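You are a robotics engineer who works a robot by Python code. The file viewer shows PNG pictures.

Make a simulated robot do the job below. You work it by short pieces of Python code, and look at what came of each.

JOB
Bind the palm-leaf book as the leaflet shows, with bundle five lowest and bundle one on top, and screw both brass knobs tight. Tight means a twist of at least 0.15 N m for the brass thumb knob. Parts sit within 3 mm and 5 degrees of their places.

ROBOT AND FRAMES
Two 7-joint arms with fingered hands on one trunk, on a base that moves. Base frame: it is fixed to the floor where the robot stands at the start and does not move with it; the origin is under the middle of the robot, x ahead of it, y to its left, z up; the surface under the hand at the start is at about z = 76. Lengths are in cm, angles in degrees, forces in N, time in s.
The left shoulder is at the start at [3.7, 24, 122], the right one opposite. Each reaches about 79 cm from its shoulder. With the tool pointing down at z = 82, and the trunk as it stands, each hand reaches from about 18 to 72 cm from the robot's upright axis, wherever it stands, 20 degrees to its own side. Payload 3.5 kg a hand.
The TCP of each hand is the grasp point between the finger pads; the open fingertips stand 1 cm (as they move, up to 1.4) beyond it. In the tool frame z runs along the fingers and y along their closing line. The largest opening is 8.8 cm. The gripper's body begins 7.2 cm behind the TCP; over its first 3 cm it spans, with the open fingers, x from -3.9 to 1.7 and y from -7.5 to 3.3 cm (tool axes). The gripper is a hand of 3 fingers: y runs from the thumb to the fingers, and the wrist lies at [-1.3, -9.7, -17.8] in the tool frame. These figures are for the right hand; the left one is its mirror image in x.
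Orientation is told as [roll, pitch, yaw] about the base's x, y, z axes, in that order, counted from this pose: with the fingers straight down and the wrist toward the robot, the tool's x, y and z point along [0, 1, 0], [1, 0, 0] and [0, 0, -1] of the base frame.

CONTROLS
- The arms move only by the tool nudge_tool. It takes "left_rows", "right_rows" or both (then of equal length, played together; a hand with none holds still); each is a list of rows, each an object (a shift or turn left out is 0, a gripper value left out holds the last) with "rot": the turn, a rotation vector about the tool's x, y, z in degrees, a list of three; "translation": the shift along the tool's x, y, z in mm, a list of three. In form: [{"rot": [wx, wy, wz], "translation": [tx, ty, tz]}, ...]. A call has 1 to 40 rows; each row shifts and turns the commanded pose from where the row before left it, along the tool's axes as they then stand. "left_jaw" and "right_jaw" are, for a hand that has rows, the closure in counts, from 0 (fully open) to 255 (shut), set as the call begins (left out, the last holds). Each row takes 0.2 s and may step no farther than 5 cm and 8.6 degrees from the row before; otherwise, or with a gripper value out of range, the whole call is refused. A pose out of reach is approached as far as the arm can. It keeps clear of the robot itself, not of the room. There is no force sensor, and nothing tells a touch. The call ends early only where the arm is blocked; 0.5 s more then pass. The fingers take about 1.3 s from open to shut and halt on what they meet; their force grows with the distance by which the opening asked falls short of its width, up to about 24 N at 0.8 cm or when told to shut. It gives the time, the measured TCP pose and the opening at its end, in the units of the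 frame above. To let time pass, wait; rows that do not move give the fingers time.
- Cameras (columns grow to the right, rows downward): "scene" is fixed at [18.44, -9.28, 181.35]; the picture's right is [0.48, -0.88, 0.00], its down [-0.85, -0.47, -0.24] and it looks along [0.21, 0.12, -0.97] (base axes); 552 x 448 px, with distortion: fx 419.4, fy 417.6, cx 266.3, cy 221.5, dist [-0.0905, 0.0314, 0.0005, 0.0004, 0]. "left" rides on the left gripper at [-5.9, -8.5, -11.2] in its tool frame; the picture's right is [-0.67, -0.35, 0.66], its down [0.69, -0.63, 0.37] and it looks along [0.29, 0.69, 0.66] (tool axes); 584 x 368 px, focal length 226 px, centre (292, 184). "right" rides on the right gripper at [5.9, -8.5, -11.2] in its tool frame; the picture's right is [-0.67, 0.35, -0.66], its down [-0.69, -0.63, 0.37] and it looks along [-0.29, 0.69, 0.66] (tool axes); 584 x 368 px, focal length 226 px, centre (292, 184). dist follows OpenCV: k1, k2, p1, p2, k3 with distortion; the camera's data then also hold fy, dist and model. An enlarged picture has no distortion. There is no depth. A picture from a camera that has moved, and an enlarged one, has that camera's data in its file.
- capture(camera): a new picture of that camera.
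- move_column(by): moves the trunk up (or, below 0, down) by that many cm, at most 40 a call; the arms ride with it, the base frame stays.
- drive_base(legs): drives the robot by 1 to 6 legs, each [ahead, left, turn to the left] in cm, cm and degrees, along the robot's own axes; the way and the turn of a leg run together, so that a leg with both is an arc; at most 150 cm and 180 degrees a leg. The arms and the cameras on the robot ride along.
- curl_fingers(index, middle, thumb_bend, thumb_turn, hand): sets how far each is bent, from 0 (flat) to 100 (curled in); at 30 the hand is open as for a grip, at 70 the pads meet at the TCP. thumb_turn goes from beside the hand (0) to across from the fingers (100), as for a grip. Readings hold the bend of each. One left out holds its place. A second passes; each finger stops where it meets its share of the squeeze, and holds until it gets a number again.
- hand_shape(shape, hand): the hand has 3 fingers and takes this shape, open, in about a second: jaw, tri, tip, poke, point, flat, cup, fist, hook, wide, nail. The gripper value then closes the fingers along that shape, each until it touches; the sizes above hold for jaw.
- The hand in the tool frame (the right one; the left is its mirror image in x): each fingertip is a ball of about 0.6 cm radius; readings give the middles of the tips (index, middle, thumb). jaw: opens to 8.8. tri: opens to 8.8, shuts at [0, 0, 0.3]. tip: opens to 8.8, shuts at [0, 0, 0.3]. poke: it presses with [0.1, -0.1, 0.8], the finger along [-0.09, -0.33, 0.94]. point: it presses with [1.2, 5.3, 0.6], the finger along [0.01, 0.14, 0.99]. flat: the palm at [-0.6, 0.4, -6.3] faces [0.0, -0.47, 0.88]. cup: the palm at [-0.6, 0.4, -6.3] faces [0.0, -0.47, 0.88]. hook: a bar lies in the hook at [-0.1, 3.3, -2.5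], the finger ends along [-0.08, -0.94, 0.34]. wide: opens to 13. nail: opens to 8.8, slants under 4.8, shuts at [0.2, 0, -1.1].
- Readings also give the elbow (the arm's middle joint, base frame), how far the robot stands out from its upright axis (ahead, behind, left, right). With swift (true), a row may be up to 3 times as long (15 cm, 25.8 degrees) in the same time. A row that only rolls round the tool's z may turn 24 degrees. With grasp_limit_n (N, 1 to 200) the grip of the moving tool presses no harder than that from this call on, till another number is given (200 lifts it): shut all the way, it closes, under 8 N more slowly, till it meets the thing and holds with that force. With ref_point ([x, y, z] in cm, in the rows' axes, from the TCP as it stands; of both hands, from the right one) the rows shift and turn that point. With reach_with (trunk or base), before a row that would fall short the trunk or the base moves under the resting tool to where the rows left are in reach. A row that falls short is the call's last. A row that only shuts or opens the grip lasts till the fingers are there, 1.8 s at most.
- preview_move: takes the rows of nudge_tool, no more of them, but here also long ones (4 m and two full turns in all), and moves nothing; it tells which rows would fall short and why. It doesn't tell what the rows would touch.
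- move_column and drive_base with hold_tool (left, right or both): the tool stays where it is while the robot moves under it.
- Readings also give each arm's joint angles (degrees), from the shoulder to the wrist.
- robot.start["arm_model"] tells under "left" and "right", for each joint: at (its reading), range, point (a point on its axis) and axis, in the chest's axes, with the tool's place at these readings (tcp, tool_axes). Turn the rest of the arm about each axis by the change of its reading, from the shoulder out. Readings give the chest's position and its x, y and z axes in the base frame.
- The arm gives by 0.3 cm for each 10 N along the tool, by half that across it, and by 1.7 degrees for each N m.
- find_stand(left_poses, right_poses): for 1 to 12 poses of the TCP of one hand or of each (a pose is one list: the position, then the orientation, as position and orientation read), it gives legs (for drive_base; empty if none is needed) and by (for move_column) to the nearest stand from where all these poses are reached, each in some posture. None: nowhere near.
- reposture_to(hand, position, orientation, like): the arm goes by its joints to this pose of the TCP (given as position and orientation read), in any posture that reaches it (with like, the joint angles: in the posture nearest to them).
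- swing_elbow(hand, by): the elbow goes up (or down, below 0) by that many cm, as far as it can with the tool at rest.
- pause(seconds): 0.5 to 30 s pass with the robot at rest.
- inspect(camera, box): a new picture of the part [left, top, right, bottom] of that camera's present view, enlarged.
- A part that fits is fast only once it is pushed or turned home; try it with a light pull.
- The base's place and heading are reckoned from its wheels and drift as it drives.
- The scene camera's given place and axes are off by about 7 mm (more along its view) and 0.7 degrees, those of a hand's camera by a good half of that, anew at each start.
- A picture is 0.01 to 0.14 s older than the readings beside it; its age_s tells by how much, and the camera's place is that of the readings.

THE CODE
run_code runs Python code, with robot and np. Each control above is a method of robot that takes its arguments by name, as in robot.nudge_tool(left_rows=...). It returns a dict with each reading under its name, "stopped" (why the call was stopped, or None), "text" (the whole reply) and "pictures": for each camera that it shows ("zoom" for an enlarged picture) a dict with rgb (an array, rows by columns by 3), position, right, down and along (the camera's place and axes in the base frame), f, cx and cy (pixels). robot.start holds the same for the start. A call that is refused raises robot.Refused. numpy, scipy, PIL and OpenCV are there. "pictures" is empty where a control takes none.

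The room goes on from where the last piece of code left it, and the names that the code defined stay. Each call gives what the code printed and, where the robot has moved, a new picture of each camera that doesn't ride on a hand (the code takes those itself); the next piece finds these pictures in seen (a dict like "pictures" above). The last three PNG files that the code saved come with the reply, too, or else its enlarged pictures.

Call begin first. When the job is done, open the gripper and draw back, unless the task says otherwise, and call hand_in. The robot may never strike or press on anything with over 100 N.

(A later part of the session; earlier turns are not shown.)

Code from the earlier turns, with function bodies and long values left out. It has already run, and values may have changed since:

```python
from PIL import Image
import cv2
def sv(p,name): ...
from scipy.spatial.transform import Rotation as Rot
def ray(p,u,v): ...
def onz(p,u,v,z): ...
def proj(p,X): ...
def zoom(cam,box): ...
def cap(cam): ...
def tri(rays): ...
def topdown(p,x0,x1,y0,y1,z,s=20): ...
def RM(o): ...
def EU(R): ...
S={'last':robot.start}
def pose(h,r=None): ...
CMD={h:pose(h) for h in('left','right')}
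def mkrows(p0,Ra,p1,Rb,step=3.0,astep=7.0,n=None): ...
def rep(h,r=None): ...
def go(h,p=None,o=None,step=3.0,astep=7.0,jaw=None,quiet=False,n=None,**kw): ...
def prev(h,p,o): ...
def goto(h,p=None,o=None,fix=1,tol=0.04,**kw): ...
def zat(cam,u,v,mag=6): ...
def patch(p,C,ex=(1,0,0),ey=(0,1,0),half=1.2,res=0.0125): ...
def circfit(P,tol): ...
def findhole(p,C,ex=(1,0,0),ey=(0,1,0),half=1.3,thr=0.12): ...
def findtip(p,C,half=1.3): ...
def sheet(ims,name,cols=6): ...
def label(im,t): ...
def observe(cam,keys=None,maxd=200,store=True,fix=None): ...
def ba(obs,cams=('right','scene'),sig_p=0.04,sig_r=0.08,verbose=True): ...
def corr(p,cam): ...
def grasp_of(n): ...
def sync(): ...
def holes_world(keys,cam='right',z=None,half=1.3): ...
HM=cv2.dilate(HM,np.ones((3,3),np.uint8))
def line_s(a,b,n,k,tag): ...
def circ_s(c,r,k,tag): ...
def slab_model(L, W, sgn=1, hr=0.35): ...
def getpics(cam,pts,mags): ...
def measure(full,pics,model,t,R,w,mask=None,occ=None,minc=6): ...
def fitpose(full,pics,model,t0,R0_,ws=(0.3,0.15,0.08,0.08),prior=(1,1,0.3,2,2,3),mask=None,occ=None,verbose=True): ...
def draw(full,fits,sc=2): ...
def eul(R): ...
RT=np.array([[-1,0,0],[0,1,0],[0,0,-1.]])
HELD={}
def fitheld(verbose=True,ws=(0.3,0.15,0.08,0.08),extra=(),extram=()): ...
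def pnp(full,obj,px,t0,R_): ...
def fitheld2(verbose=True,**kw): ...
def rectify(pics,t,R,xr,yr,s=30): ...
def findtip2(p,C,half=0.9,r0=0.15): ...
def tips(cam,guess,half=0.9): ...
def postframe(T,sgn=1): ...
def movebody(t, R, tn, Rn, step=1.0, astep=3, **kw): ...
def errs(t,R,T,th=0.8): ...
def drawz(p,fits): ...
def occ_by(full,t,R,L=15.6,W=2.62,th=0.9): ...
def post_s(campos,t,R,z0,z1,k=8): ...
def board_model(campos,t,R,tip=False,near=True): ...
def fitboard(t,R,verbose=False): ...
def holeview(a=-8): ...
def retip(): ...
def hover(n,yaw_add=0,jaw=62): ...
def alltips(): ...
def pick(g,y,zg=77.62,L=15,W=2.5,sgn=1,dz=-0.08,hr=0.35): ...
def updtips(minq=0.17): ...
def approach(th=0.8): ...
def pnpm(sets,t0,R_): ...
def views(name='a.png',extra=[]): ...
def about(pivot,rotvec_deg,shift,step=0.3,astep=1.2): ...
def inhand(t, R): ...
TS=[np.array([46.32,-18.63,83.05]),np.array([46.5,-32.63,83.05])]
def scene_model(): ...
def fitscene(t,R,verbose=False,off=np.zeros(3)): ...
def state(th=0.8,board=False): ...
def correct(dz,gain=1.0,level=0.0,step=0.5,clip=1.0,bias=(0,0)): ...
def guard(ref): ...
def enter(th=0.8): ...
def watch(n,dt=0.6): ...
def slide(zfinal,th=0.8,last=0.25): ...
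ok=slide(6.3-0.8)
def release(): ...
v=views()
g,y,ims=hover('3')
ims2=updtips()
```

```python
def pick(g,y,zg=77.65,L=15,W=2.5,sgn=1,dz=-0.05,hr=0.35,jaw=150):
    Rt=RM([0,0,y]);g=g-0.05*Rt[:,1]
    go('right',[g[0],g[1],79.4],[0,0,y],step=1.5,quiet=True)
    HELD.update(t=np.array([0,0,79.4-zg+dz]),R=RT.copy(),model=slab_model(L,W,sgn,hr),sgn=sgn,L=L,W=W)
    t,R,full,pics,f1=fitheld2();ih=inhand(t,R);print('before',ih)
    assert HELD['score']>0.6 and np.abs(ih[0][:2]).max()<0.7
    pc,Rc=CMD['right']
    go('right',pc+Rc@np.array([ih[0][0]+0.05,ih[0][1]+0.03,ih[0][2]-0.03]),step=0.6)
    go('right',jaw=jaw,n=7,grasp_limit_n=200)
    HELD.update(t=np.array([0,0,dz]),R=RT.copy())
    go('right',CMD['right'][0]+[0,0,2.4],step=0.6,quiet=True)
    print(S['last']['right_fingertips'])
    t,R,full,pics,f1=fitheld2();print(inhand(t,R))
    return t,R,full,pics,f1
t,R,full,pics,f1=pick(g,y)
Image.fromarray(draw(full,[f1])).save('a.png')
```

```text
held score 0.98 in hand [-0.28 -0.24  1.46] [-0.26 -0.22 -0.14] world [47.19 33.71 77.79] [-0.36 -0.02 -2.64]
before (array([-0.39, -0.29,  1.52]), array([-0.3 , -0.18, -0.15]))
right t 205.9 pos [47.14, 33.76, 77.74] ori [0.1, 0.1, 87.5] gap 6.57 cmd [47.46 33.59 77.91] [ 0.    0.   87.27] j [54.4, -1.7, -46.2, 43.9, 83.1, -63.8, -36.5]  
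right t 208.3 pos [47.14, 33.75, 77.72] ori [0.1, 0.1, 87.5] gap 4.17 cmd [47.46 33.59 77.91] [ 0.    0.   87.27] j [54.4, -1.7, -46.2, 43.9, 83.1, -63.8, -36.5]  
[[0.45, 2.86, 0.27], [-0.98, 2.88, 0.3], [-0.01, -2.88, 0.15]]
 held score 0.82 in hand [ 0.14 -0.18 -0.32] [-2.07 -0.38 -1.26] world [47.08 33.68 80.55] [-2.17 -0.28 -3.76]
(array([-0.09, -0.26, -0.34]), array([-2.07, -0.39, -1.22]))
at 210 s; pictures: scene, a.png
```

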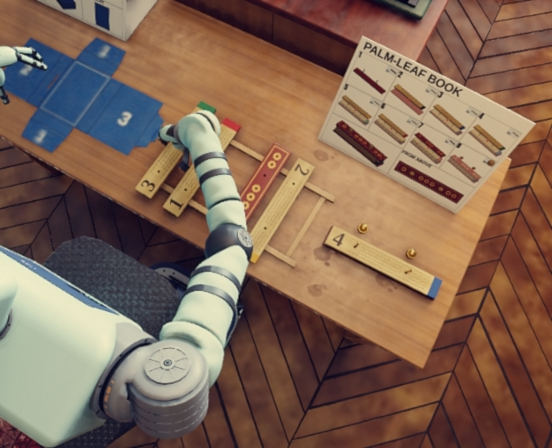

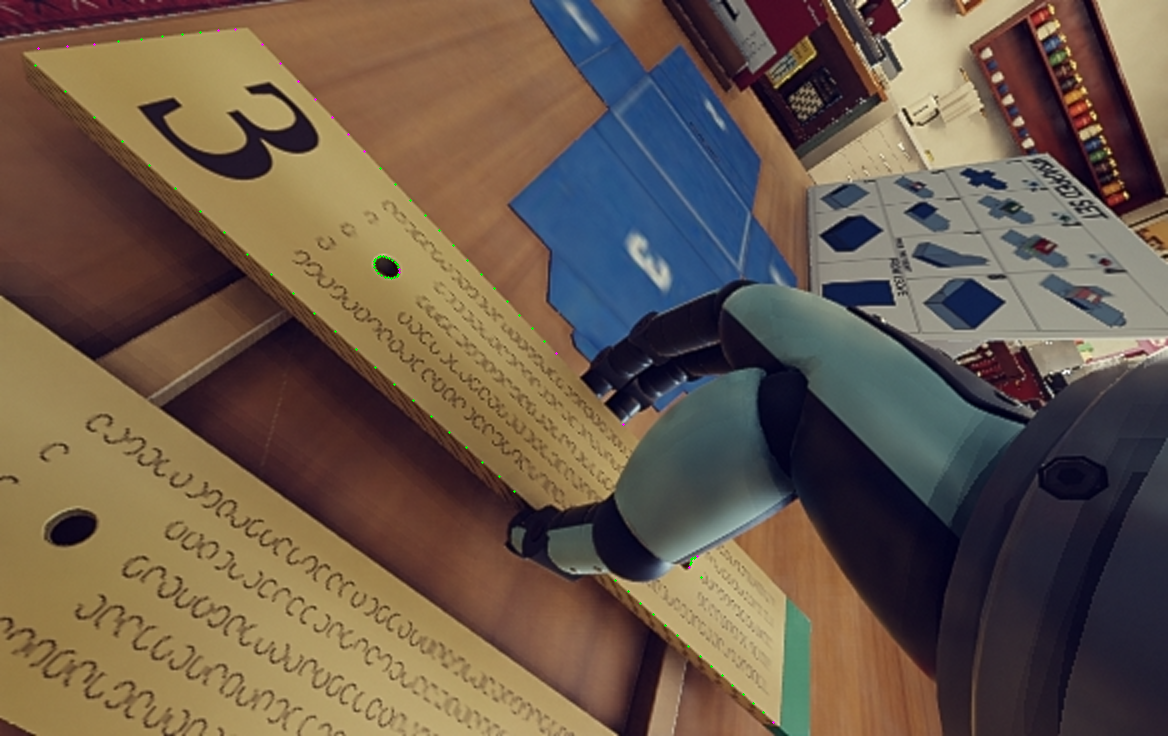

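```python
def fitheld2(verbose=True,**kw):
    def score(f):return np.mean(np.abs(f[1])<0.025)*min(1,len(f[1])/95)
    t0,R0h=HELD['t'].copy(),HELD['R'].copy()
    t,R,full,pics,f=fitheld(verbose=False,**kw);best=(score(f),t,R,f)
    pm,Rm=pose('right');good=HELD.get('good',0.9)
    if best[0]<good:
        cands=[(t,R,d,[0,0,0]) for d in([0,.25,-.3],[0,.15,0],[0,-.25,.3])]
        tb,Rb=pm+Rm@t0,Rm@R0h
        cands+=[(tb,Rb,d,a) for d,a in(([0,.15,0],[0,0,0]),([0,.15,0],[0,0,1.5]),([0,.15,0],[0,0,-1.5]),([0,.15,0],[0,1.5,0]),([0,.15,0],[0,-1.5,0]),([0,.1,0],[0,0,3]),([0,.1,0],[0,0,-3]),([0,.1,0],[0,3,0]),([0,.1,0],[0,-3,0]))]
        for tc,Rc,d,a in cands:
            tt,RR,M,r=fitpose(full,pics,HELD['model'],tc+Rc@np.array(d),Rc@Rot.from_euler('xyz',a,degrees=True).as_matrix(),mask=HM,verbose=False)
            if score((M,r))>best[0]:best=(score((M,r)),tt,RR,(M,r))
            if best[0]>good:break
    s,t,R,f=best
    HELD['t']=Rm.T@(t-pm);HELD['R']=Rm.T@R;HELD['score']=s
    if verbose:print(f' held score {s:.2f} in hand',HELD['t'],eul(RT.T@HELD['R']),'world',t,eul(R))
    return t,R,full,pics,f
t,R,full,pics,f1=fitheld2();print(inhand(t,R))
p=CMD['right'][0];go('right',[p[0],p[1],89],step=2,quiet=True)
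go('right',[45,-3,89],step=2,quiet=True)
go('right',[46.5,-26.6,88],[0,0,1],step=1.5,astep=4)
approach()
Image.fromarray(draw(S['full'],[S['f1']])).save('a.png')
```

```text
held score 1.00 in hand [0.19 0.1  0.12] [-0.31  0.99 -0.52] world [47.05 33.96 80.12] [-0.41  1.09 -3.02]
(array([-0.05,  0.02,  0.09]), array([-0.31,  0.98, -0.47]))
right t 220.7 pos [46.19, -26.36, 87.77] ori [-0.1, 0.1, 1.2] gap 4.15 cmd [ 46.5 -26.6  88. ] [0. 0. 1.] j [7.6, 67.3, -10.2, 92.5, 75.5, -56.3, 25.2]  
 held score 0.94 in hand [0.05 0.02 0.09] [-0.18  1.05 -0.45] world [ 46.2  -26.31  87.68] [ -0.28   0.95 -89.25]
held 0.95 [-0.05  0.04  0.13] [-0.32  1.08 -0.34] tilt [-0.03  0.34] | scene(115) d[ 0.09 -0.05] [ 0.28 -0.08  2.14] [ 0.26 -0.08  2.06]
  -> [46.3, -26.67, 85.41] [-1.2, -0.3, 1.3] 4.15 
held 0.94 [-0.04  0.04  0.13] [-0.33  1.1  -0.35] tilt [ 0.23 -0.06] | scene(108) d[ 0.18 -0.06] [0.05 0.04 1.46] [0.05 0.04 1.48]
  -> [46.32, -26.63, 84.78] [-1.2, -0.3, 1.3] 4.23 
held 0.93 [-0.04  0.03  0.11] [-0.09 -0.6  -0.48] tilt [ 0.39 -1.79] | scene(110) d[0.03 0.  ] [-0.03  0.06  0.84] [-0.07  0.06  1.28]
  -> [46.27, -26.67, 84.51] [-1.2, -0.2, 1.7] 4.23 
held 0.98 [-0.04  0.03  0.12] [-0.06 -0.63 -0.49] tilt [ 0.37 -1.67] | scene(114) d[ 0.05 -0.01] [-0.1  -0.06  0.41] [-0.03 -0.05  0.82]
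at 224 s; pictures: scene, a.png
```

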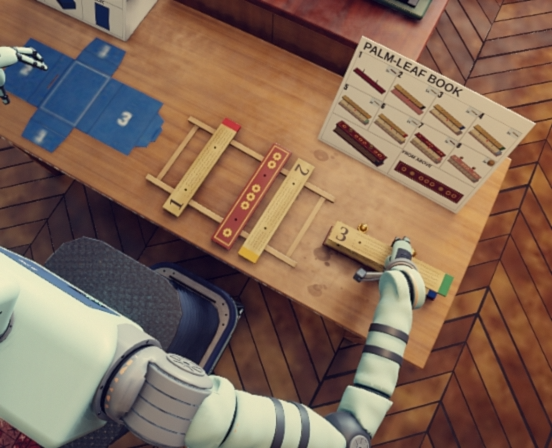

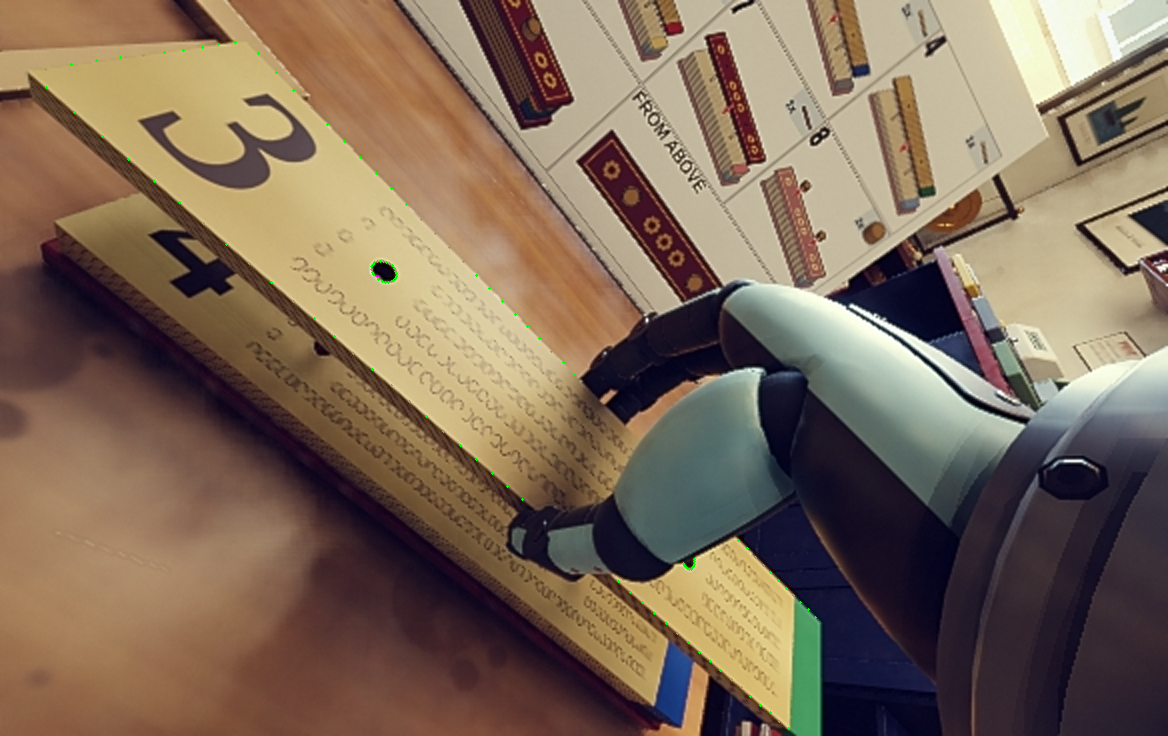

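```python
correct(-0.1,gain=0.5,level=1.0);state()
ok=enter();print(ok)
v=holeview()
if ok: ok=slide(6.3-1.6);print(ok)
sheet(v+[cap('right')['rgb']],'v.png',2)
```

```text
-> [46.27, -26.61, 84.42] [0.5, 0.3, 1.3] 4.23 
held 0.96 [-0.04  0.03  0.11] [-0.07 -0.74 -0.5 ] tilt [-0.22  0.03] | scene(107) d[0.07 0.15] [-0.06  0.11  0.57] [-0.08  0.11  0.56]
  -> [46.35, -26.63, 84.33] [0.5, 0.4, 1.4] 4.23 
held 0.95 [-0.04  0.03  0.12] [-0.07 -0.62 -0.49] tilt [-0.33  0.07] | scene(106) d[ 0.13 -0.01] [0.08 0.05 0.43] [0.06 0.05 0.42]
  -> [46.4, -26.65, 83.99] [0.5, 0.4, 1.4] 4.17 
held 0.92 [-0.05  0.04  0.11] [-0.22 -0.66 -0.22] tilt [-0.56  0.1 ] | scene(99) d[ 0.16 -0.  ] [-0.01 -0.06  0.04] [ 0.04 -0.06  0.02]
  -> [46.55, -26.66, 83.67] [0.5, 0.3, 1.4] 4.17 
held 0.96 [-0.05  0.05  0.12] [-0.16 -0.86 -0.27] tilt [-0.48 -0.18] | scene(112) d[0.11 0.07] [ 0.09 -0.02 -0.28] [ 0.14 -0.02 -0.23]
  -> [46.37, -26.73, 83.42] [0.5, 0.4, 1.4] 4.17 
held 0.97 [-0.06  0.05  0.12] [-0.16 -0.71 -0.25] tilt [-0.42  0.04] | scene(106) d[0.07 0.02] [ 0.08 -0.12 -0.58] [ 0.12 -0.12 -0.58]
  -> [46.24, -26.65, 82.82] [0.5, 0.4, 1.4] 4.17 
held 0.97 [-0.06  0.05  0.11] [-0.2  -0.44 -0.38] tilt [-0.41  0.21] | scene(108) d[ 0.14 -0.01] [-0.06 -0.06 -1.03] [-0.06 -0.06 -1.08]
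  -> [46.24, -26.63, 82.55] [0.5, 0.4, 1.4] 4.17 
held 0.94 [-0.06  0.04  0.1 ] [-0.34 -0.69 -0.23] tilt [-0.61  0.01] | scene(114) d[ 0.   -0.13] [-0.07 -0.01 -1.44] [-0.03 -0.01 -1.44]
True
  -> [46.31, -26.65, 82.02] [0.5, 0.4, 1.4] 4.17 
held 0.92 [-0.06  0.05  0.1 ] [-0.31 -0.71 -0.24] tilt [-0.57 -0.03] | scene(117) d[0.12 0.06] [-0.05 -0.   -1.93] [-0.01 -0.   -1.92]
  -> [46.22, -26.51, 81.4] [0.5, 0.4, 1.4] 4.17 
held 0.94 [-0.08  0.04  0.09] [-0.39 -0.58 -0.12] tilt [-0.68  0.1 ] | scene(119) d[0.08 0.02] [-0.05  0.06 -2.56] [ 0.02  0.06 -2.58]
  -> [46.22, -26.63, 80.9] [0.6, 0.5, 0.8] 4.17 
held 0.95 [-0.07  0.06  0.1 ] [-0.4  -1.28  0.11] tilt [-0.9  -0.59] | scene(110) d[0.21 0.05] [-0.05 -0.04 -3.16] [-0.05 -0.04 -3.01]
  -> [46.35, -26.66, 80.26] [0.6, 0.5, 0.7] 4.17 
held 0.96 [-0.07  0.04  0.11] [-0.4  -0.5   0.23] tilt [-0.77  0.33] | scene(121) d[ 0.09 -0.06] [-0.05  0.06 -3.68] [-0.01  0.06 -3.76]
  -> [46.3, -26.6, 79.65] [0.6, 0.5, 0.8] 4.16 
held 0.96 [-0.05  0.01  0.08] [-0.15 -0.88 -0.36] tilt [-0.5 -0.2] | scene(118) d[0.1  0.01] [ 0.11  0.06 -4.32] [-0.    0.06 -4.27]
  -> [46.32, -26.71, 79.39] [0.6, 0.6, 0.8] 4.16 
held 0.96 [-0.    0.02  0.11] [-0.08 -0.86 -0.57] tilt [-0.41 -0.22] | scene(113) d[0.14 0.05] [ 0.1   0.02 -4.53] [-0.05  0.02 -4.47]
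True
at 236 s; pictures: scene, v.png
```

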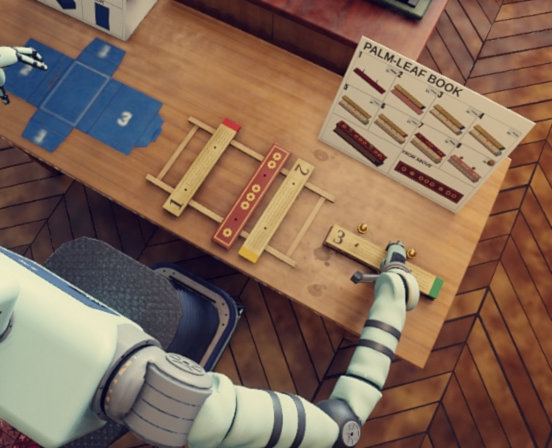

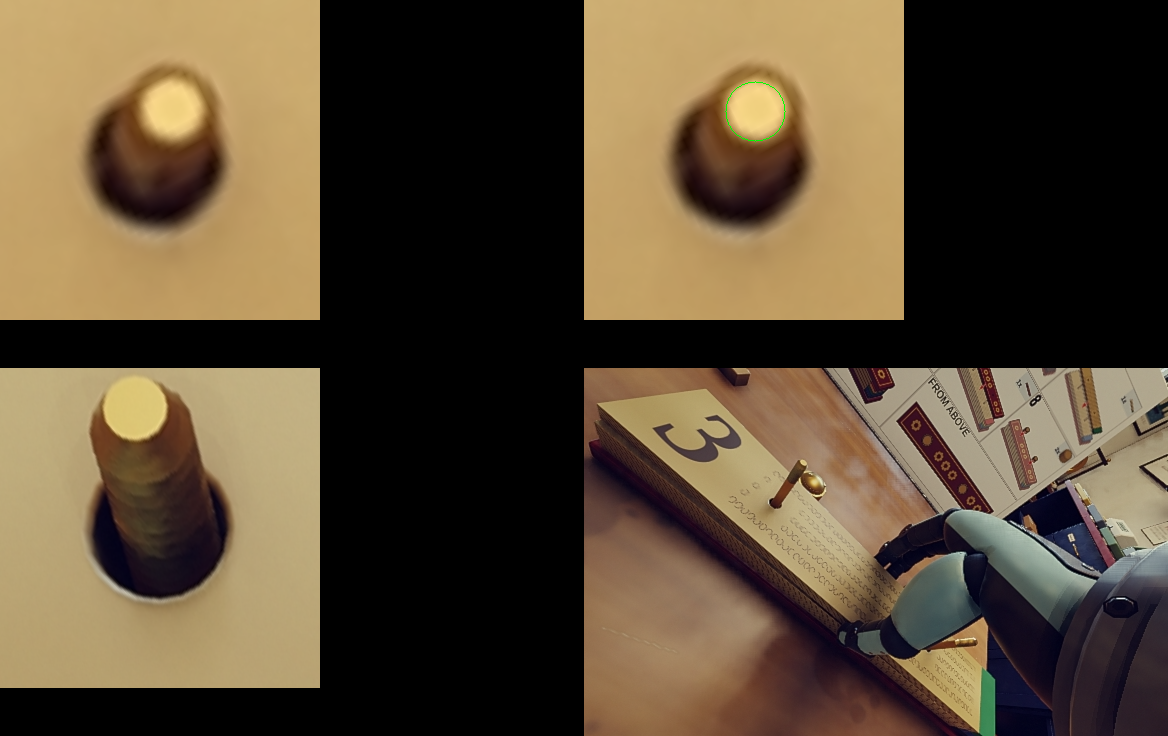

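```python
release()
g,y,ims=hover('2');print(g,y)
ims2=updtips()
print(robot.find_stand(right_poses=[[46.5,-26.6,79.5,0,0,181],[46.5,-26.6,88,0,0,181],[46.5,-26.6,79.5,0,0,185],[48.5,-26.6,79.5,0,0,181],[46,3,77.6,0,0,87]])['text'])
print(prev('right',[46.5,-26.6,88],[0,0,181]))
print(prev('right',[46.5,-26.6,80],[0,0,181]))
print(prev('right',[46,3,86],[0,0,200]))
sheet(ims+ims2,'b.png');sv(zoom('scene',[315,215,455,310]),'c.png')
```

```text
right t 239.8 pos [46.21, -26.6, 89.6] ori [0.5, 0.5, 0.7] gap 6.27 cmd [ 46.49 -26.89  90.  ] [0.4  0.18 0.9 ] j [7.7, 69.5, -8.9, 93.1, 79.3, -58.2, 25.7]  
2 [array([-0.09, -0.15,  0.  ]), array([-0.12, -0.14,  0.  ])]
[45.84  2.91 77.72] 87.26140533454226
tip 0 moved [-0. -0.] 0.2402520477771759
tip 1 moved [-0. -0.] 0.22936950623989105
spacing 14.001078656485284
legs: [[7.5, 0.0, 0.0]]
by: -20.0
every row is in reach
right fingertips at the last pose, as now bent (base frame): [[42.4, -27.0, 87.4], [42.4, -25.6, 87.4], [50.3, -26.4, 87.6]]
right hand would fall short: row 9, 10, 11 (row 9: the arm is stretched; short by 0.8 cm and 2.0 degrees; the last pose is in reach with the trunk moved by -10.0 cm; with reach_with the robot looks for a place from which the rows are in reach)
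right fingertips at the last pose, as now bent (base frame): [[42.4, -27.0, 79.4], [42.4, -25.6, 79.4], [50.3, -26.4, 79.5]]
every row is in reach
right fingertips at the last pose, as now bent (base frame): [[42.3, 1.4, 85.4], [41.8, 2.7, 85.4], [49.5, 4.6, 85.5]]
at 245 s; pictures: scene, b.png, c.png
```

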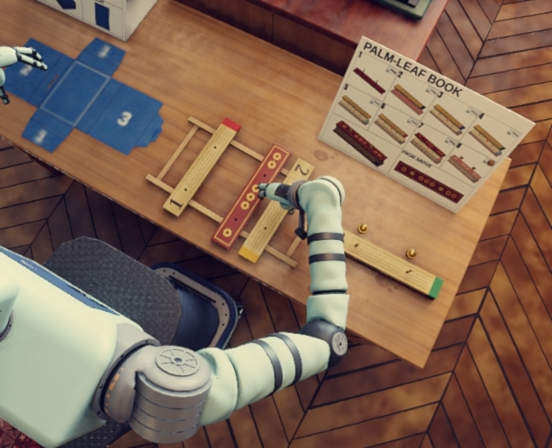

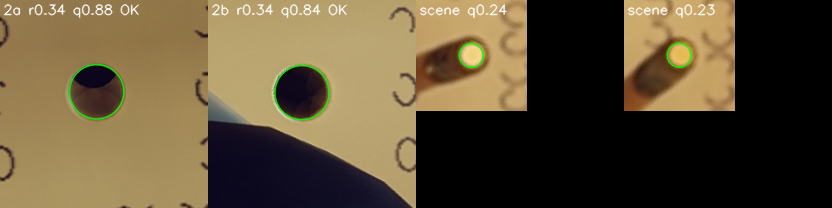

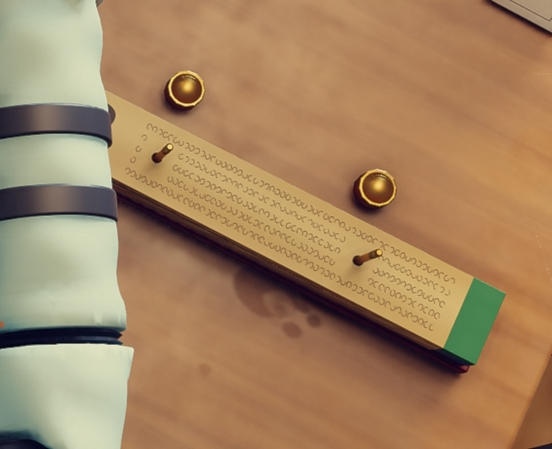

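```python
go('right',[45,3,92],[0,0,87],quiet=True)
r=robot.drive_base(legs=[[0,-20,0]]);S['last']=r;sync();print(r['robot x, y, heading'],r['stopped']);rep('right')
for P,O in(([46.5,-26.6,88],[0,0,181]),([46.5,-26.6,79.5],[0,0,181]),([48.5,-26.6,79],[0,0,186]),([46,3,77.6],[0,0,87])):print(prev('right',P,O).split('\n')[0])
```

```text
[-0.13, 2.27, 0.3] None
right t 247.9 pos [44.95, -17.03, 91.63] ori [0.2, 0.0, 87.3] gap 6.53 cmd [ 44.95 -17.03  91.63] [ 0.2  0.  87.3] j [38.5, 51.0, -33.2, 97.0, 115.3, -87.9, -26.1]  
every row is in reach
every row is in reach
every row is in reach
every row is in reach
at 248 s; pictures: scene
```

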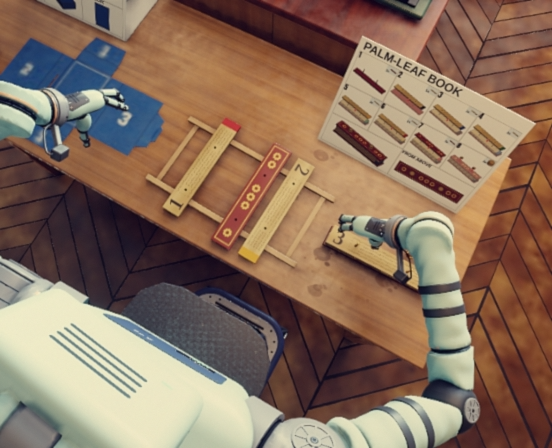

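```python
def holeview(i=0):
    a=(-8,6)[i]*HELD['sgn']
    ts,Rs=S['ts'],S['Rs'];X=ts+Rs@np.array([a,0,0]);p=corr(cap('scene'),'scene');u,v=proj(p,X)[0]
    z=corr(zat('scene',u,v),'scene');im,n,res=patch(z,X,ex=(0,-1,0),ey=(-1,0,0),half=0.8,res=0.005)
    o=z['position'];T=TS[i];Y=o+(T-o)*(X[2]-o[2])/(T[2]-o[2]);d=Y-X
    cv2.circle(im,(int((n/2-d[1]/res)),int((n/2-d[0]/res))),int(0.15/res),(0,255,0),1)
    t,R=S['t'],S['R'];X=t+R@np.array([a,0,0]);p=corr(cap('right'),'right');u,v=proj(p,X)[0]
    z=corr(zat('right',u,v),'right');im2,n,res=patch(z,X,ex=(0,-1,0),ey=(-1,0,0),half=0.8,res=0.005)
    return [im,im2]
OFF=np.zeros(3)
g,y,ims=hover('2');print(g,y)
t,R,full,pics,f1=pick(g,y,sgn=-1)
Image.fromarray(draw(full,[f1])).save('a.png')
```

```text
2 [array([-0.07,  0.12,  0.  ]), array([-0.07,  0.17,  0.  ])]
[45.88  3.2  77.72] 87.26140533454226
 held score 0.96 in hand [0.11 0.04 1.53] [-0.12  0.1   0.08] world [45.79  3.28 77.73] [-0.22  0.2  -2.52]
before (array([ 0.13, -0.11,  1.65]), array([-0.28, -0.14,  0.14]))
right t 253.7 pos [45.66, 3.21, 77.96] ori [0.0, -0.3, 87.4] gap 6.5 cmd [45.69  3.08 77.78] [ 0.    0.   87.26] j [44.0, 17.3, -47.6, 69.3, 87.6, -69.1, -31.4]  
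right t 256.1 pos [45.78, 3.42, 77.87] ori [0.2, 0.0, 87.4] gap 4.19 cmd [45.69  3.08 77.78] [ 0.    0.   87.26] j [44.0, 17.2, -47.8, 69.0, 87.4, -69.2, -31.3]  
[[0.45, 2.91, 0.28], [-0.85, 2.89, 0.26], [0.03, -2.78, 0.23]]
 held score 0.95 in hand [ 0.03 -0.01 -0.03] [-0.02  0.15 -0.61] world [45.77  3.12 80.25] [-0.12  0.25 -3.31]
(array([-0.02,  0.03,  0.05]), array([-0.13,  0.13, -0.6 ]))
at 257 s; pictures: scene, a.png
```

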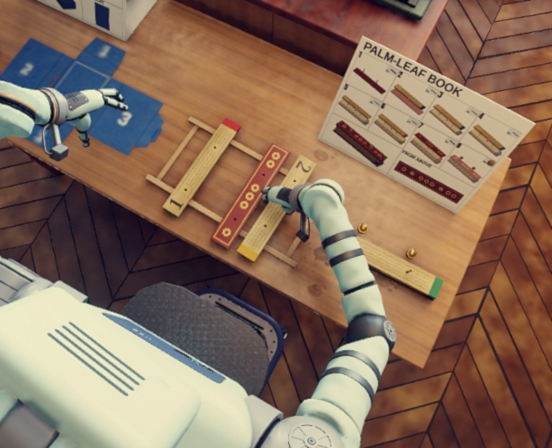

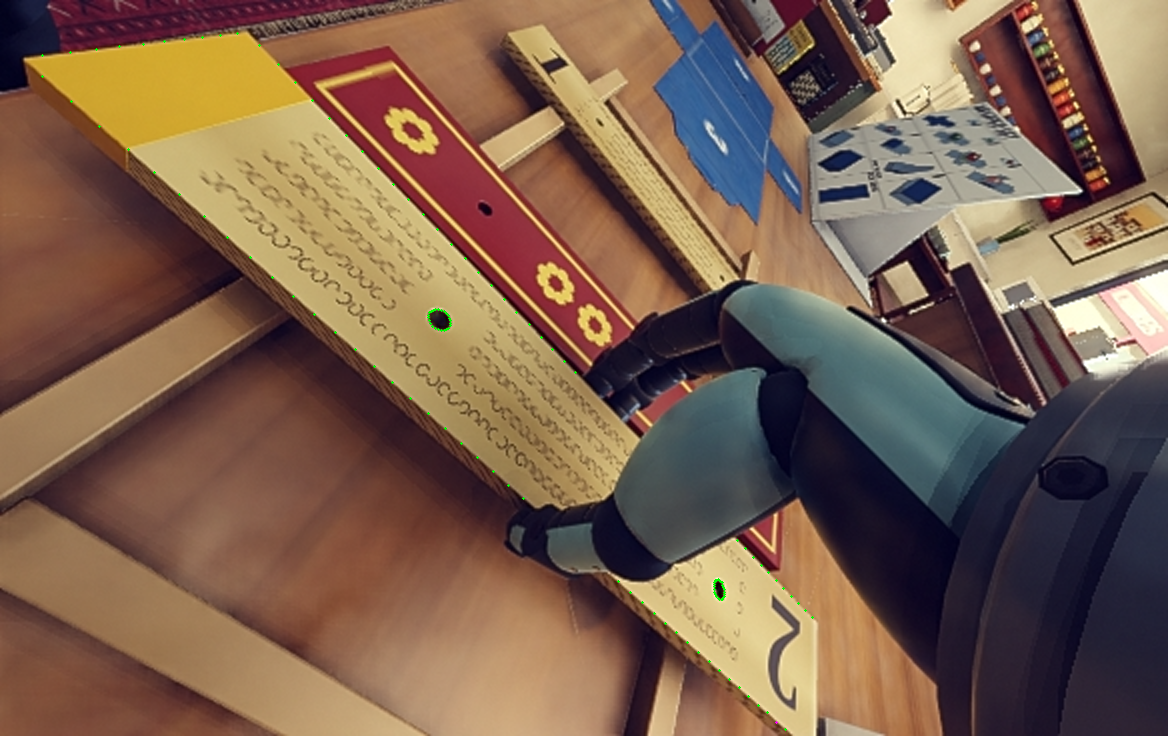

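```python
p=CMD['right'][0];go('right',[p[0],p[1],89],step=2,quiet=True)
go('right',[45,-14,89],[0,0,140],step=1.5,astep=4)
go('right',[46.5,-26.6,88],[0,0,181],step=1.5,astep=4)
S['off']=np.zeros(3)
state()
Image.fromarray(draw(S['full'],[S['f1']])).save('a.png')
sheet([drawz(p,[S['f2']]) for p in S['pss']],'b.png',3)
```

```text
right t 262.3 pos [44.98, -13.93, 89.17] ori [0.2, -0.2, 140.1] gap 4.15 cmd [ 45. -14.  89.] [  0.   0. 140.] j [54.8, 38.5, -47.8, 73.7, 139.0, -120.4, -59.2]  
right t 265.5 pos [46.41, -26.65, 87.97] ori [-0.1, 0.0, -179.0] gap 4.17 cmd [ 46.5 -26.6  88. ] [   0.    0. -179.] j [61.4, 43.2, -59.8, 60.5, 149.8, -147.5, -92.3]  
held 0.87 [-0.02  0.02  0.07] [-0.21  0.97 -0.71] tilt [0.07 1.05] | scene(115) d[ 0.11 -0.14] [ 0.25 -0.17  3.95] [ 0.01 -0.16  4.21]
at 266 s; pictures: scene, a.png, b.png
```

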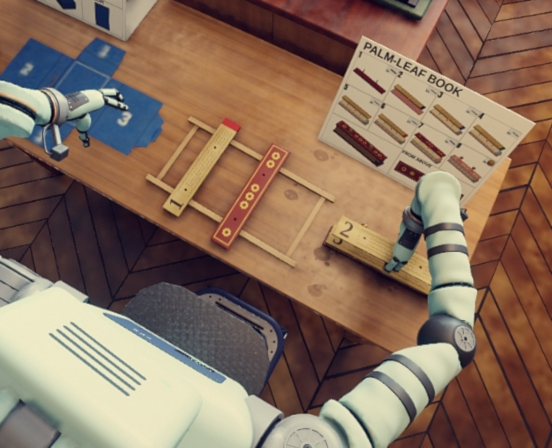

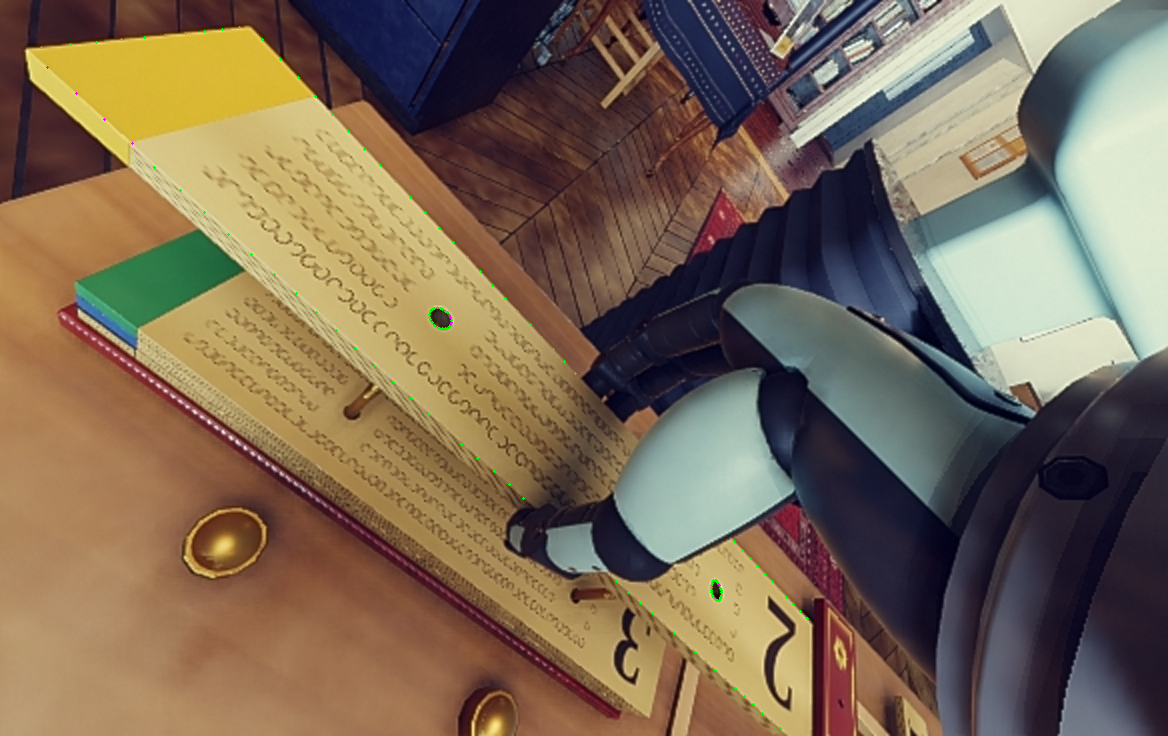

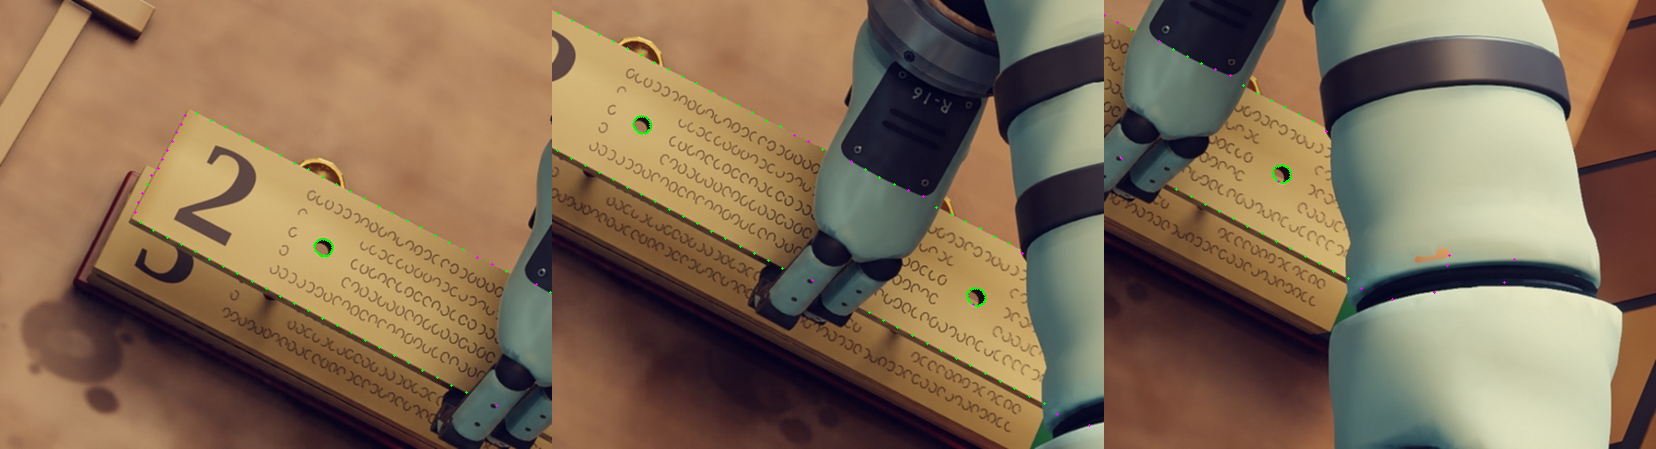

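```python
HELD['good']=0.84
approach()
ok=enter();print(ok)
sheet(holeview(0)+holeview(1),'v.png',4)
```

```text
held score 0.86 in hand [-0.02 -0.07  0.02] [ 0.1   1.17 -0.78] world [ 46.48 -26.63  87.95] [ 0.11  1.07 90.22]
held 0.86 [-0.04  0.02  0.07] [-0.27  1.07 -0.49] tilt [-0.29  0.32] | scene(114) d[ 0.04 -0.06] [ 0.03 -0.14  2.21] [ 0.04 -0.13  2.29]
  -> [46.41, -26.46, 85.3] [-1.3, -0.1, -178.3] 4.13 
held 0.81 [0.14 0.25 0.38] [1.93 1.33 0.45] tilt [2.23 0.11] | scene(90) d[ 0.25 -0.09] [-0.07  0.04  1.24] [0.16 0.04 1.27]
  -> [46.39, -26.4, 84.97] [-1.2, 0.9, -179.1] 4.13 
held 0.87 [-0.1   0.03  0.07] [-0.36  1.36  1.05] tilt [-1.08  0.27] | scene(110) d[-0.08 -0.22] [-0.12  0.06  1.07] [0.05 0.06 1.13]
  -> [46.46, -26.42, 84.34] [-1.3, 1.2, -179.6] 4.26 
held 0.88 [-0.1   0.02  0.07] [-0.21  1.26  1.01] tilt [-1.23 -0.08] | scene(111) d[ 0.03 -0.24] [0.01 0.06 0.38] [0.   0.06 0.36]
  -> [46.29, -26.34, 83.9] [-1.4, 1.3, -179.7] 4.13 
held 0.86 [-0.02  0.03  0.07] [-0.4   0.86 -0.07] tilt [-1.48 -0.53] | scene(106) d[-0.03 -0.14] [0.12 0.06 0.18] [-0.12  0.06  0.05]
  -> [46.42, -26.46, 83.51] [-1.3, 1.3, -179.1] 4.15 
held 0.89 [-0.06  0.01  0.08] [-0.18  0.57  0.  ] tilt [-1.08 -0.67] | scene(93) d[-0.01 -0.26] [ 0.02  0.06 -0.1 ] [-0.09  0.06 -0.27]
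  -> [46.33, -26.39, 83.3] [-1.3, 1.3, -179.1] 4.15 
held 0.85 [-0.06  0.02  0.08] [-0.25  0.7  -0.02] tilt [-1.23 -0.68] | scene(101) d[ 0.08 -0.31] [ 0.07  0.06 -0.63] [-0.04  0.06 -0.8 ]
  -> [46.4, -26.59, 82.89] [-1.4, 1.2, -178.9] 4.15 
held 0.86 [-0.04  0.02  0.08] [-0.25  0.04 -0.27] tilt [-1.14 -1.28] | scene(112) d[ 0.11 -0.16] [ 0.11  0.02 -0.9 ] [-0.04  0.02 -1.22]
  -> [46.29, -26.45, 82.56] [-1.3, 1.2, -178.6] 4.15 
held 0.87 [-0.05  0.01  0.07] [-0.36  0.07 -0.32] tilt [-1.37 -1.18] | scene(109) d[ 0.19 -0.14] [ 0.03 -0.02 -1.27] [-0.   -0.02 -1.56]
True
at 273 s; pictures: scene, v.png
```

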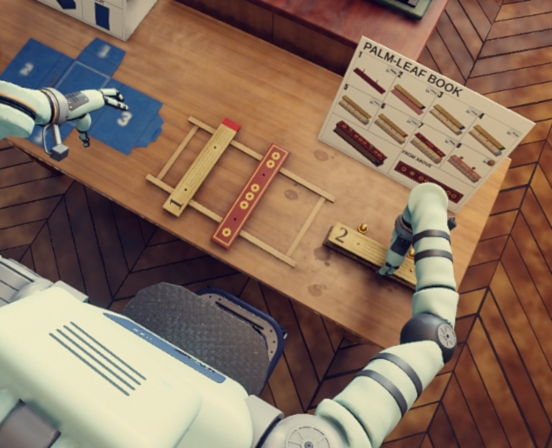

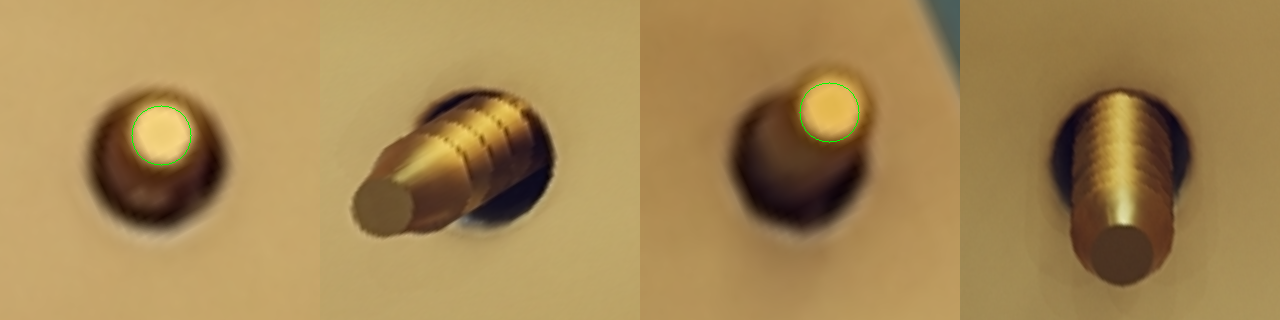

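```python
correct(-0.2,gain=0.4,level=0.8,clip=0.07);state()
ok=slide(6.3-2.4);print(ok)
sheet([cap('right')['rgb'],zoom('scene',[315,215,455,310])['rgb']],'v.png',2)
```

```text
-> [46.27, -26.54, 82.38] [-0.4, 0.3, -178.8] 4.19 
held 0.84 [-0.03  0.    0.06] [-0.33 -0.72 -0.13] tilt [-0.41 -1.08] | scene(98) d[ 0.03 -0.18] [-0.09 -0.   -1.22] [-0.11  0.   -1.48]
  -> [46.49, -26.44, 81.76] [-0.4, 0.1, -178.6] 4.19 
held 0.88 [-0.04  0.02  0.07] [-0.34 -0.3   0.24] tilt [-0.21 -0.71] | scene(105) d[ 0.09 -0.18] [-0.05 -0.01 -2.05] [ 0.12 -0.01 -2.23]
  -> [46.32, -26.44, 81.25] [-0.4, 0.1, -178.6] 4.19 
held 0.90 [-0.03  0.01  0.07] [-0.28 -1.71  0.  ] tilt [-0.19 -2.04] | scene(98) d[ 0.09 -0.05] [-0.08  0.   -2.38] [ 0.04  0.02 -2.87]
  -> [46.38, -26.44, 80.38] [-0.4, 0.1, -178.9] 4.2 
held 0.87 [-0.04  0.02  0.07] [-0.26 -0.97  0.4 ] tilt [-0.07 -1.29] | scene(99) d[ 0.04 -0.15] [-0.04 -0.03 -3.18] [ 0.02 -0.02 -3.5 ]
  -> [46.4, -26.5, 80.13] [-0.4, 0.1, -178.9] 4.19 
held 0.89 [-0.05  0.04  0.07] [-0.18  0.34  0.37] tilt [0.02 0.03] | scene(93) d[ 0.1  -0.33] [-0.01 -0.02 -3.75] [ 0.05 -0.02 -3.74]
True
at 278 s; pictures: scene, v.png
```

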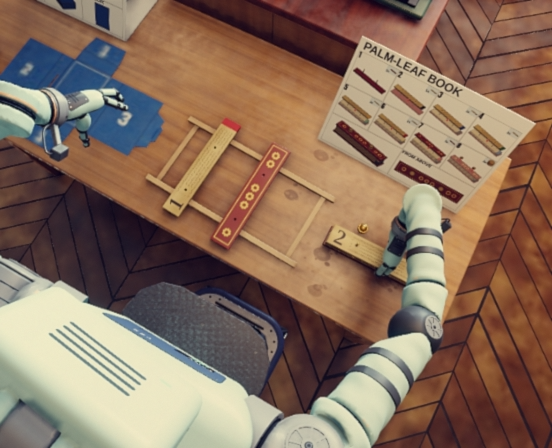

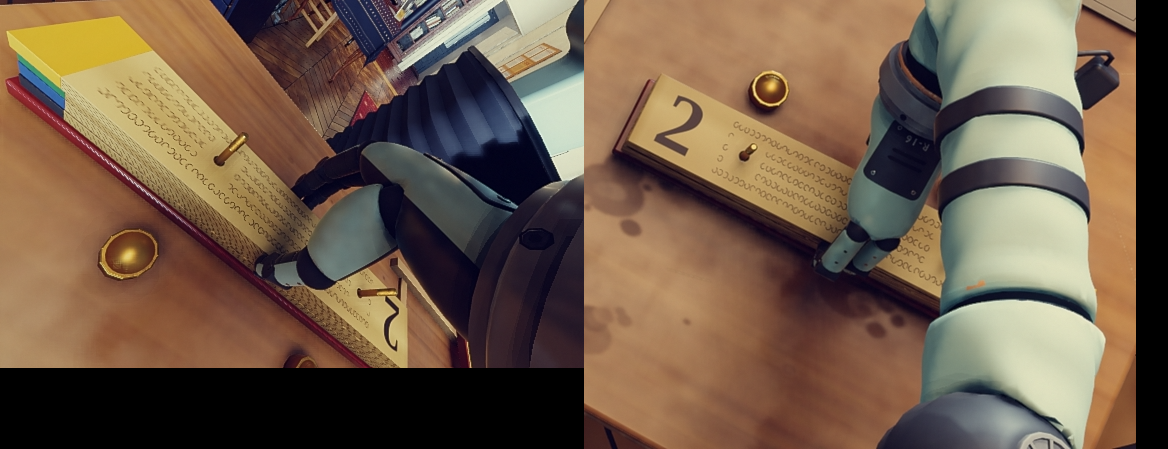

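```python
release()
go('right',[45,-16,91],[0,0,130],quiet=True);go('right',[44,-8,91],[0,0,87])
r=robot.drive_base(legs=[[0,18,0]]);S['last']=r;sync();print(r['robot x, y, heading'],r['stopped']);rep('right')
HELD['good']=0.9
g,y,ims=hover('1');print(g,y)
ims2=updtips()
sheet(ims+ims2,'b.png');sv(zoom('scene',[315,215,455,310]),'c.png')
```

```text
right t 281.9 pos [46.13, -26.46, 90.09] ori [-0.3, 0.0, -178.9] gap 6.6 cmd [ 46.44 -26.66  90.  ] [  -0.52   -0.15 -179.17] j [65.6, 47.0, -66.9, 64.4, 153.1, -141.9, -94.8]  
right t 286.0 pos [43.8, -7.73, 90.94] ori [0.2, 0.0, 87.1] gap 6.6 cmd [44. -8. 91.] [ 0.  0. 87.] j [57.0, 52.5, -62.2, 100.7, 109.7, -62.4, -21.2]  
[-0.23, 19.8, 0.3] None
right t 288.0 pos [43.73, 10.2, 91.03] ori [-0.1, 0.0, 87.2] gap 6.6 cmd [43.73 10.2  91.03] [-0.1  0.  87.2] j [57.0, 52.5, -62.2, 100.7, 109.5, -62.3, -21.2]  
1 [array([-0.27,  0.12,  0.  ])]
[46.75 26.22 77.76] 87.24756709958687
tip 0 moved [-0. -0.] 0.23971743881702423
tip 1 moved [-0.  0.] 0.22381837666034698
spacing 14.000216912348177
at 291 s; pictures: scene, b.png, c.png
```

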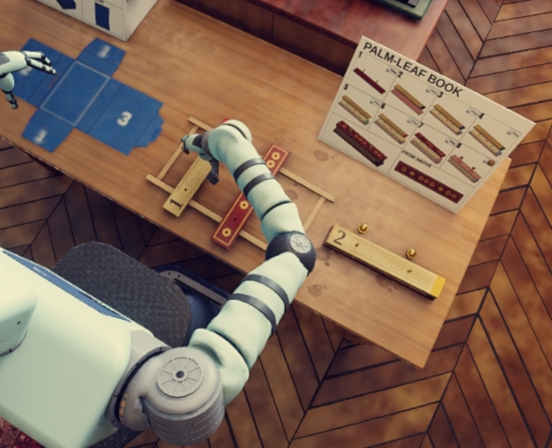

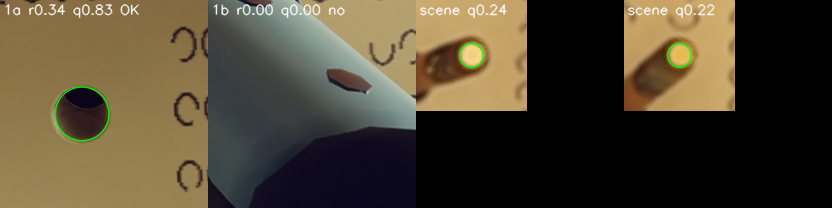

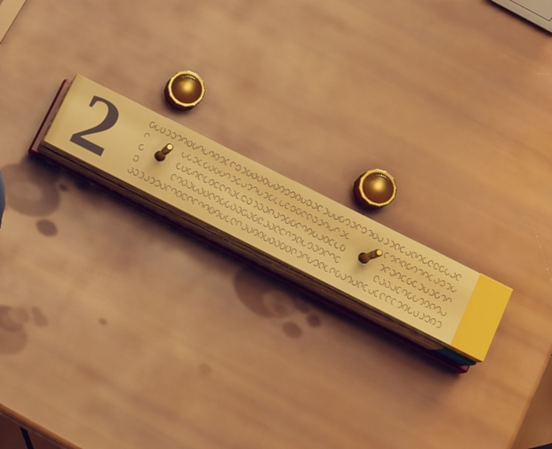

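```python
t,R,full,pics,f1=pick(g,y)
assert HELD['score']>0.85
p=CMD['right'][0];go('right',[p[0],p[1],89],step=2,quiet=True)
go('right',[45,-3,89],step=2,quiet=True)
go('right',[46.5,-26.6,88],[0,0,1],step=1.5,astep=4)
S['off']=np.array([0.15,0,0])
approach()
Image.fromarray(draw(S['full'],[S['f1']])).save('a.png')
```

```text
held score 0.97 in hand [-0.12  0.3   1.96] [-0.21  0.13  0.05] world [46.72 26.21 77.69] [-0.11  0.13 -2.55]
before (array([-0.06,  0.26,  1.94]), array([-0.35,  0.  ,  0.12]))
right t 293.4 pos [46.87, 26.26, 77.56] ori [0.1, -0.2, 87.3] gap 6.88 cmd [46.78 26.46 77.49] [ 0.    0.   87.25] j [57.4, 13.9, -66.6, 57.6, 98.3, -53.6, -33.8]  
right t 295.7 pos [46.87, 26.25, 77.58] ori [0.1, -0.2, 87.3] gap 3.64 cmd [46.78 26.46 77.49] [ 0.    0.   87.25] j [57.4, 13.9, -66.6, 57.7, 98.2, -53.6, -33.7]  
[[0.47, 2.4, 0.37], [-0.86, 2.4, 0.29], [-0.03, -2.47, 0.14]]
 held score 0.26 in hand [-0.1  -0.06 -0.42] [-0.91  1.35 -2.28] world [46.89 26.27 80.34] [-0.71  1.36 -4.98]
(array([-0.06, -0.04, -0.28]), array([-0.98,  1.35, -2.22]))
Traceback (most recent call last):
  File "code67", line 2, in <module>
    assert HELD['score']>0.85
           ^^^^^^^^^^^^^^^^^^
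AssertionError
at 297 s; pictures: scene, 1928_zoom.png, 1929_zoom.png, 1930_zoom.png
```

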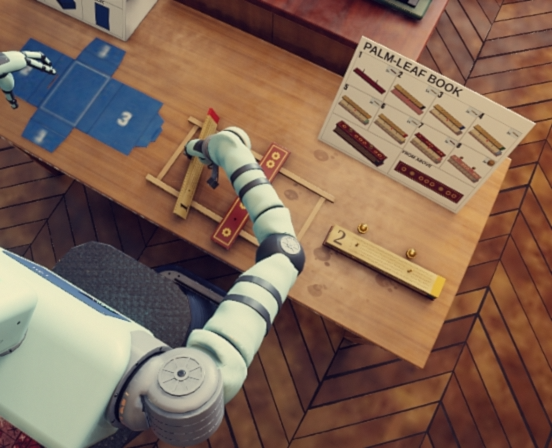

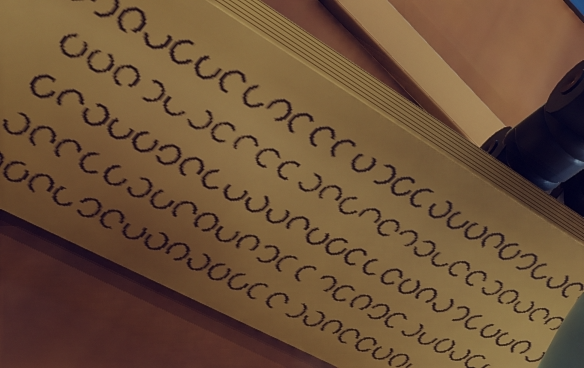

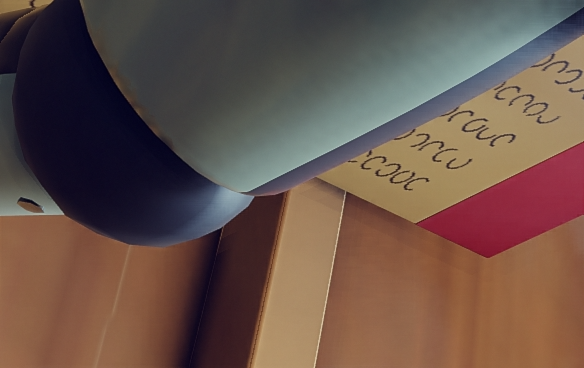

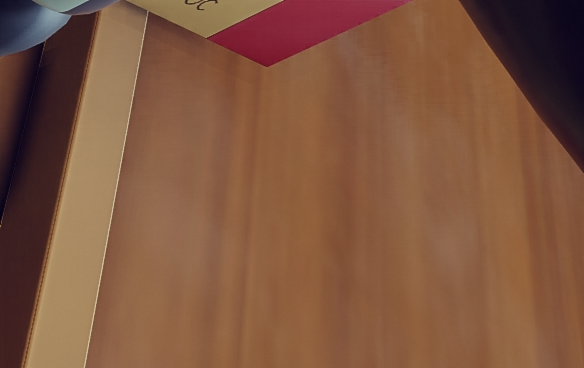

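```python
full=corr(cap('right'),'right');Image.fromarray(cv2.resize(full['rgb'],None,fx=2,fy=2,interpolation=cv2.INTER_CUBIC)).save('b.png')
z2=corr(zoom('scene',[140,95,290,230]),'scene');Image.fromarray(cv2.resize(z2['rgb'],None,fx=2,fy=2,interpolation=cv2.INTER_CUBIC)).save('c.png')
sv(cap('left'),'a.png');rep('right')
```

```text
right t 297.0 pos [46.8, 26.34, 79.92] ori [0.0, -0.2, 87.3] gap 3.64 cmd [46.78 26.46 79.89] [ 0.    0.   87.25] j [59.0, 16.5, -66.8, 63.0, 97.7, -55.2, -28.5]
at 297 s; pictures: b.png, c.png, a.png
```

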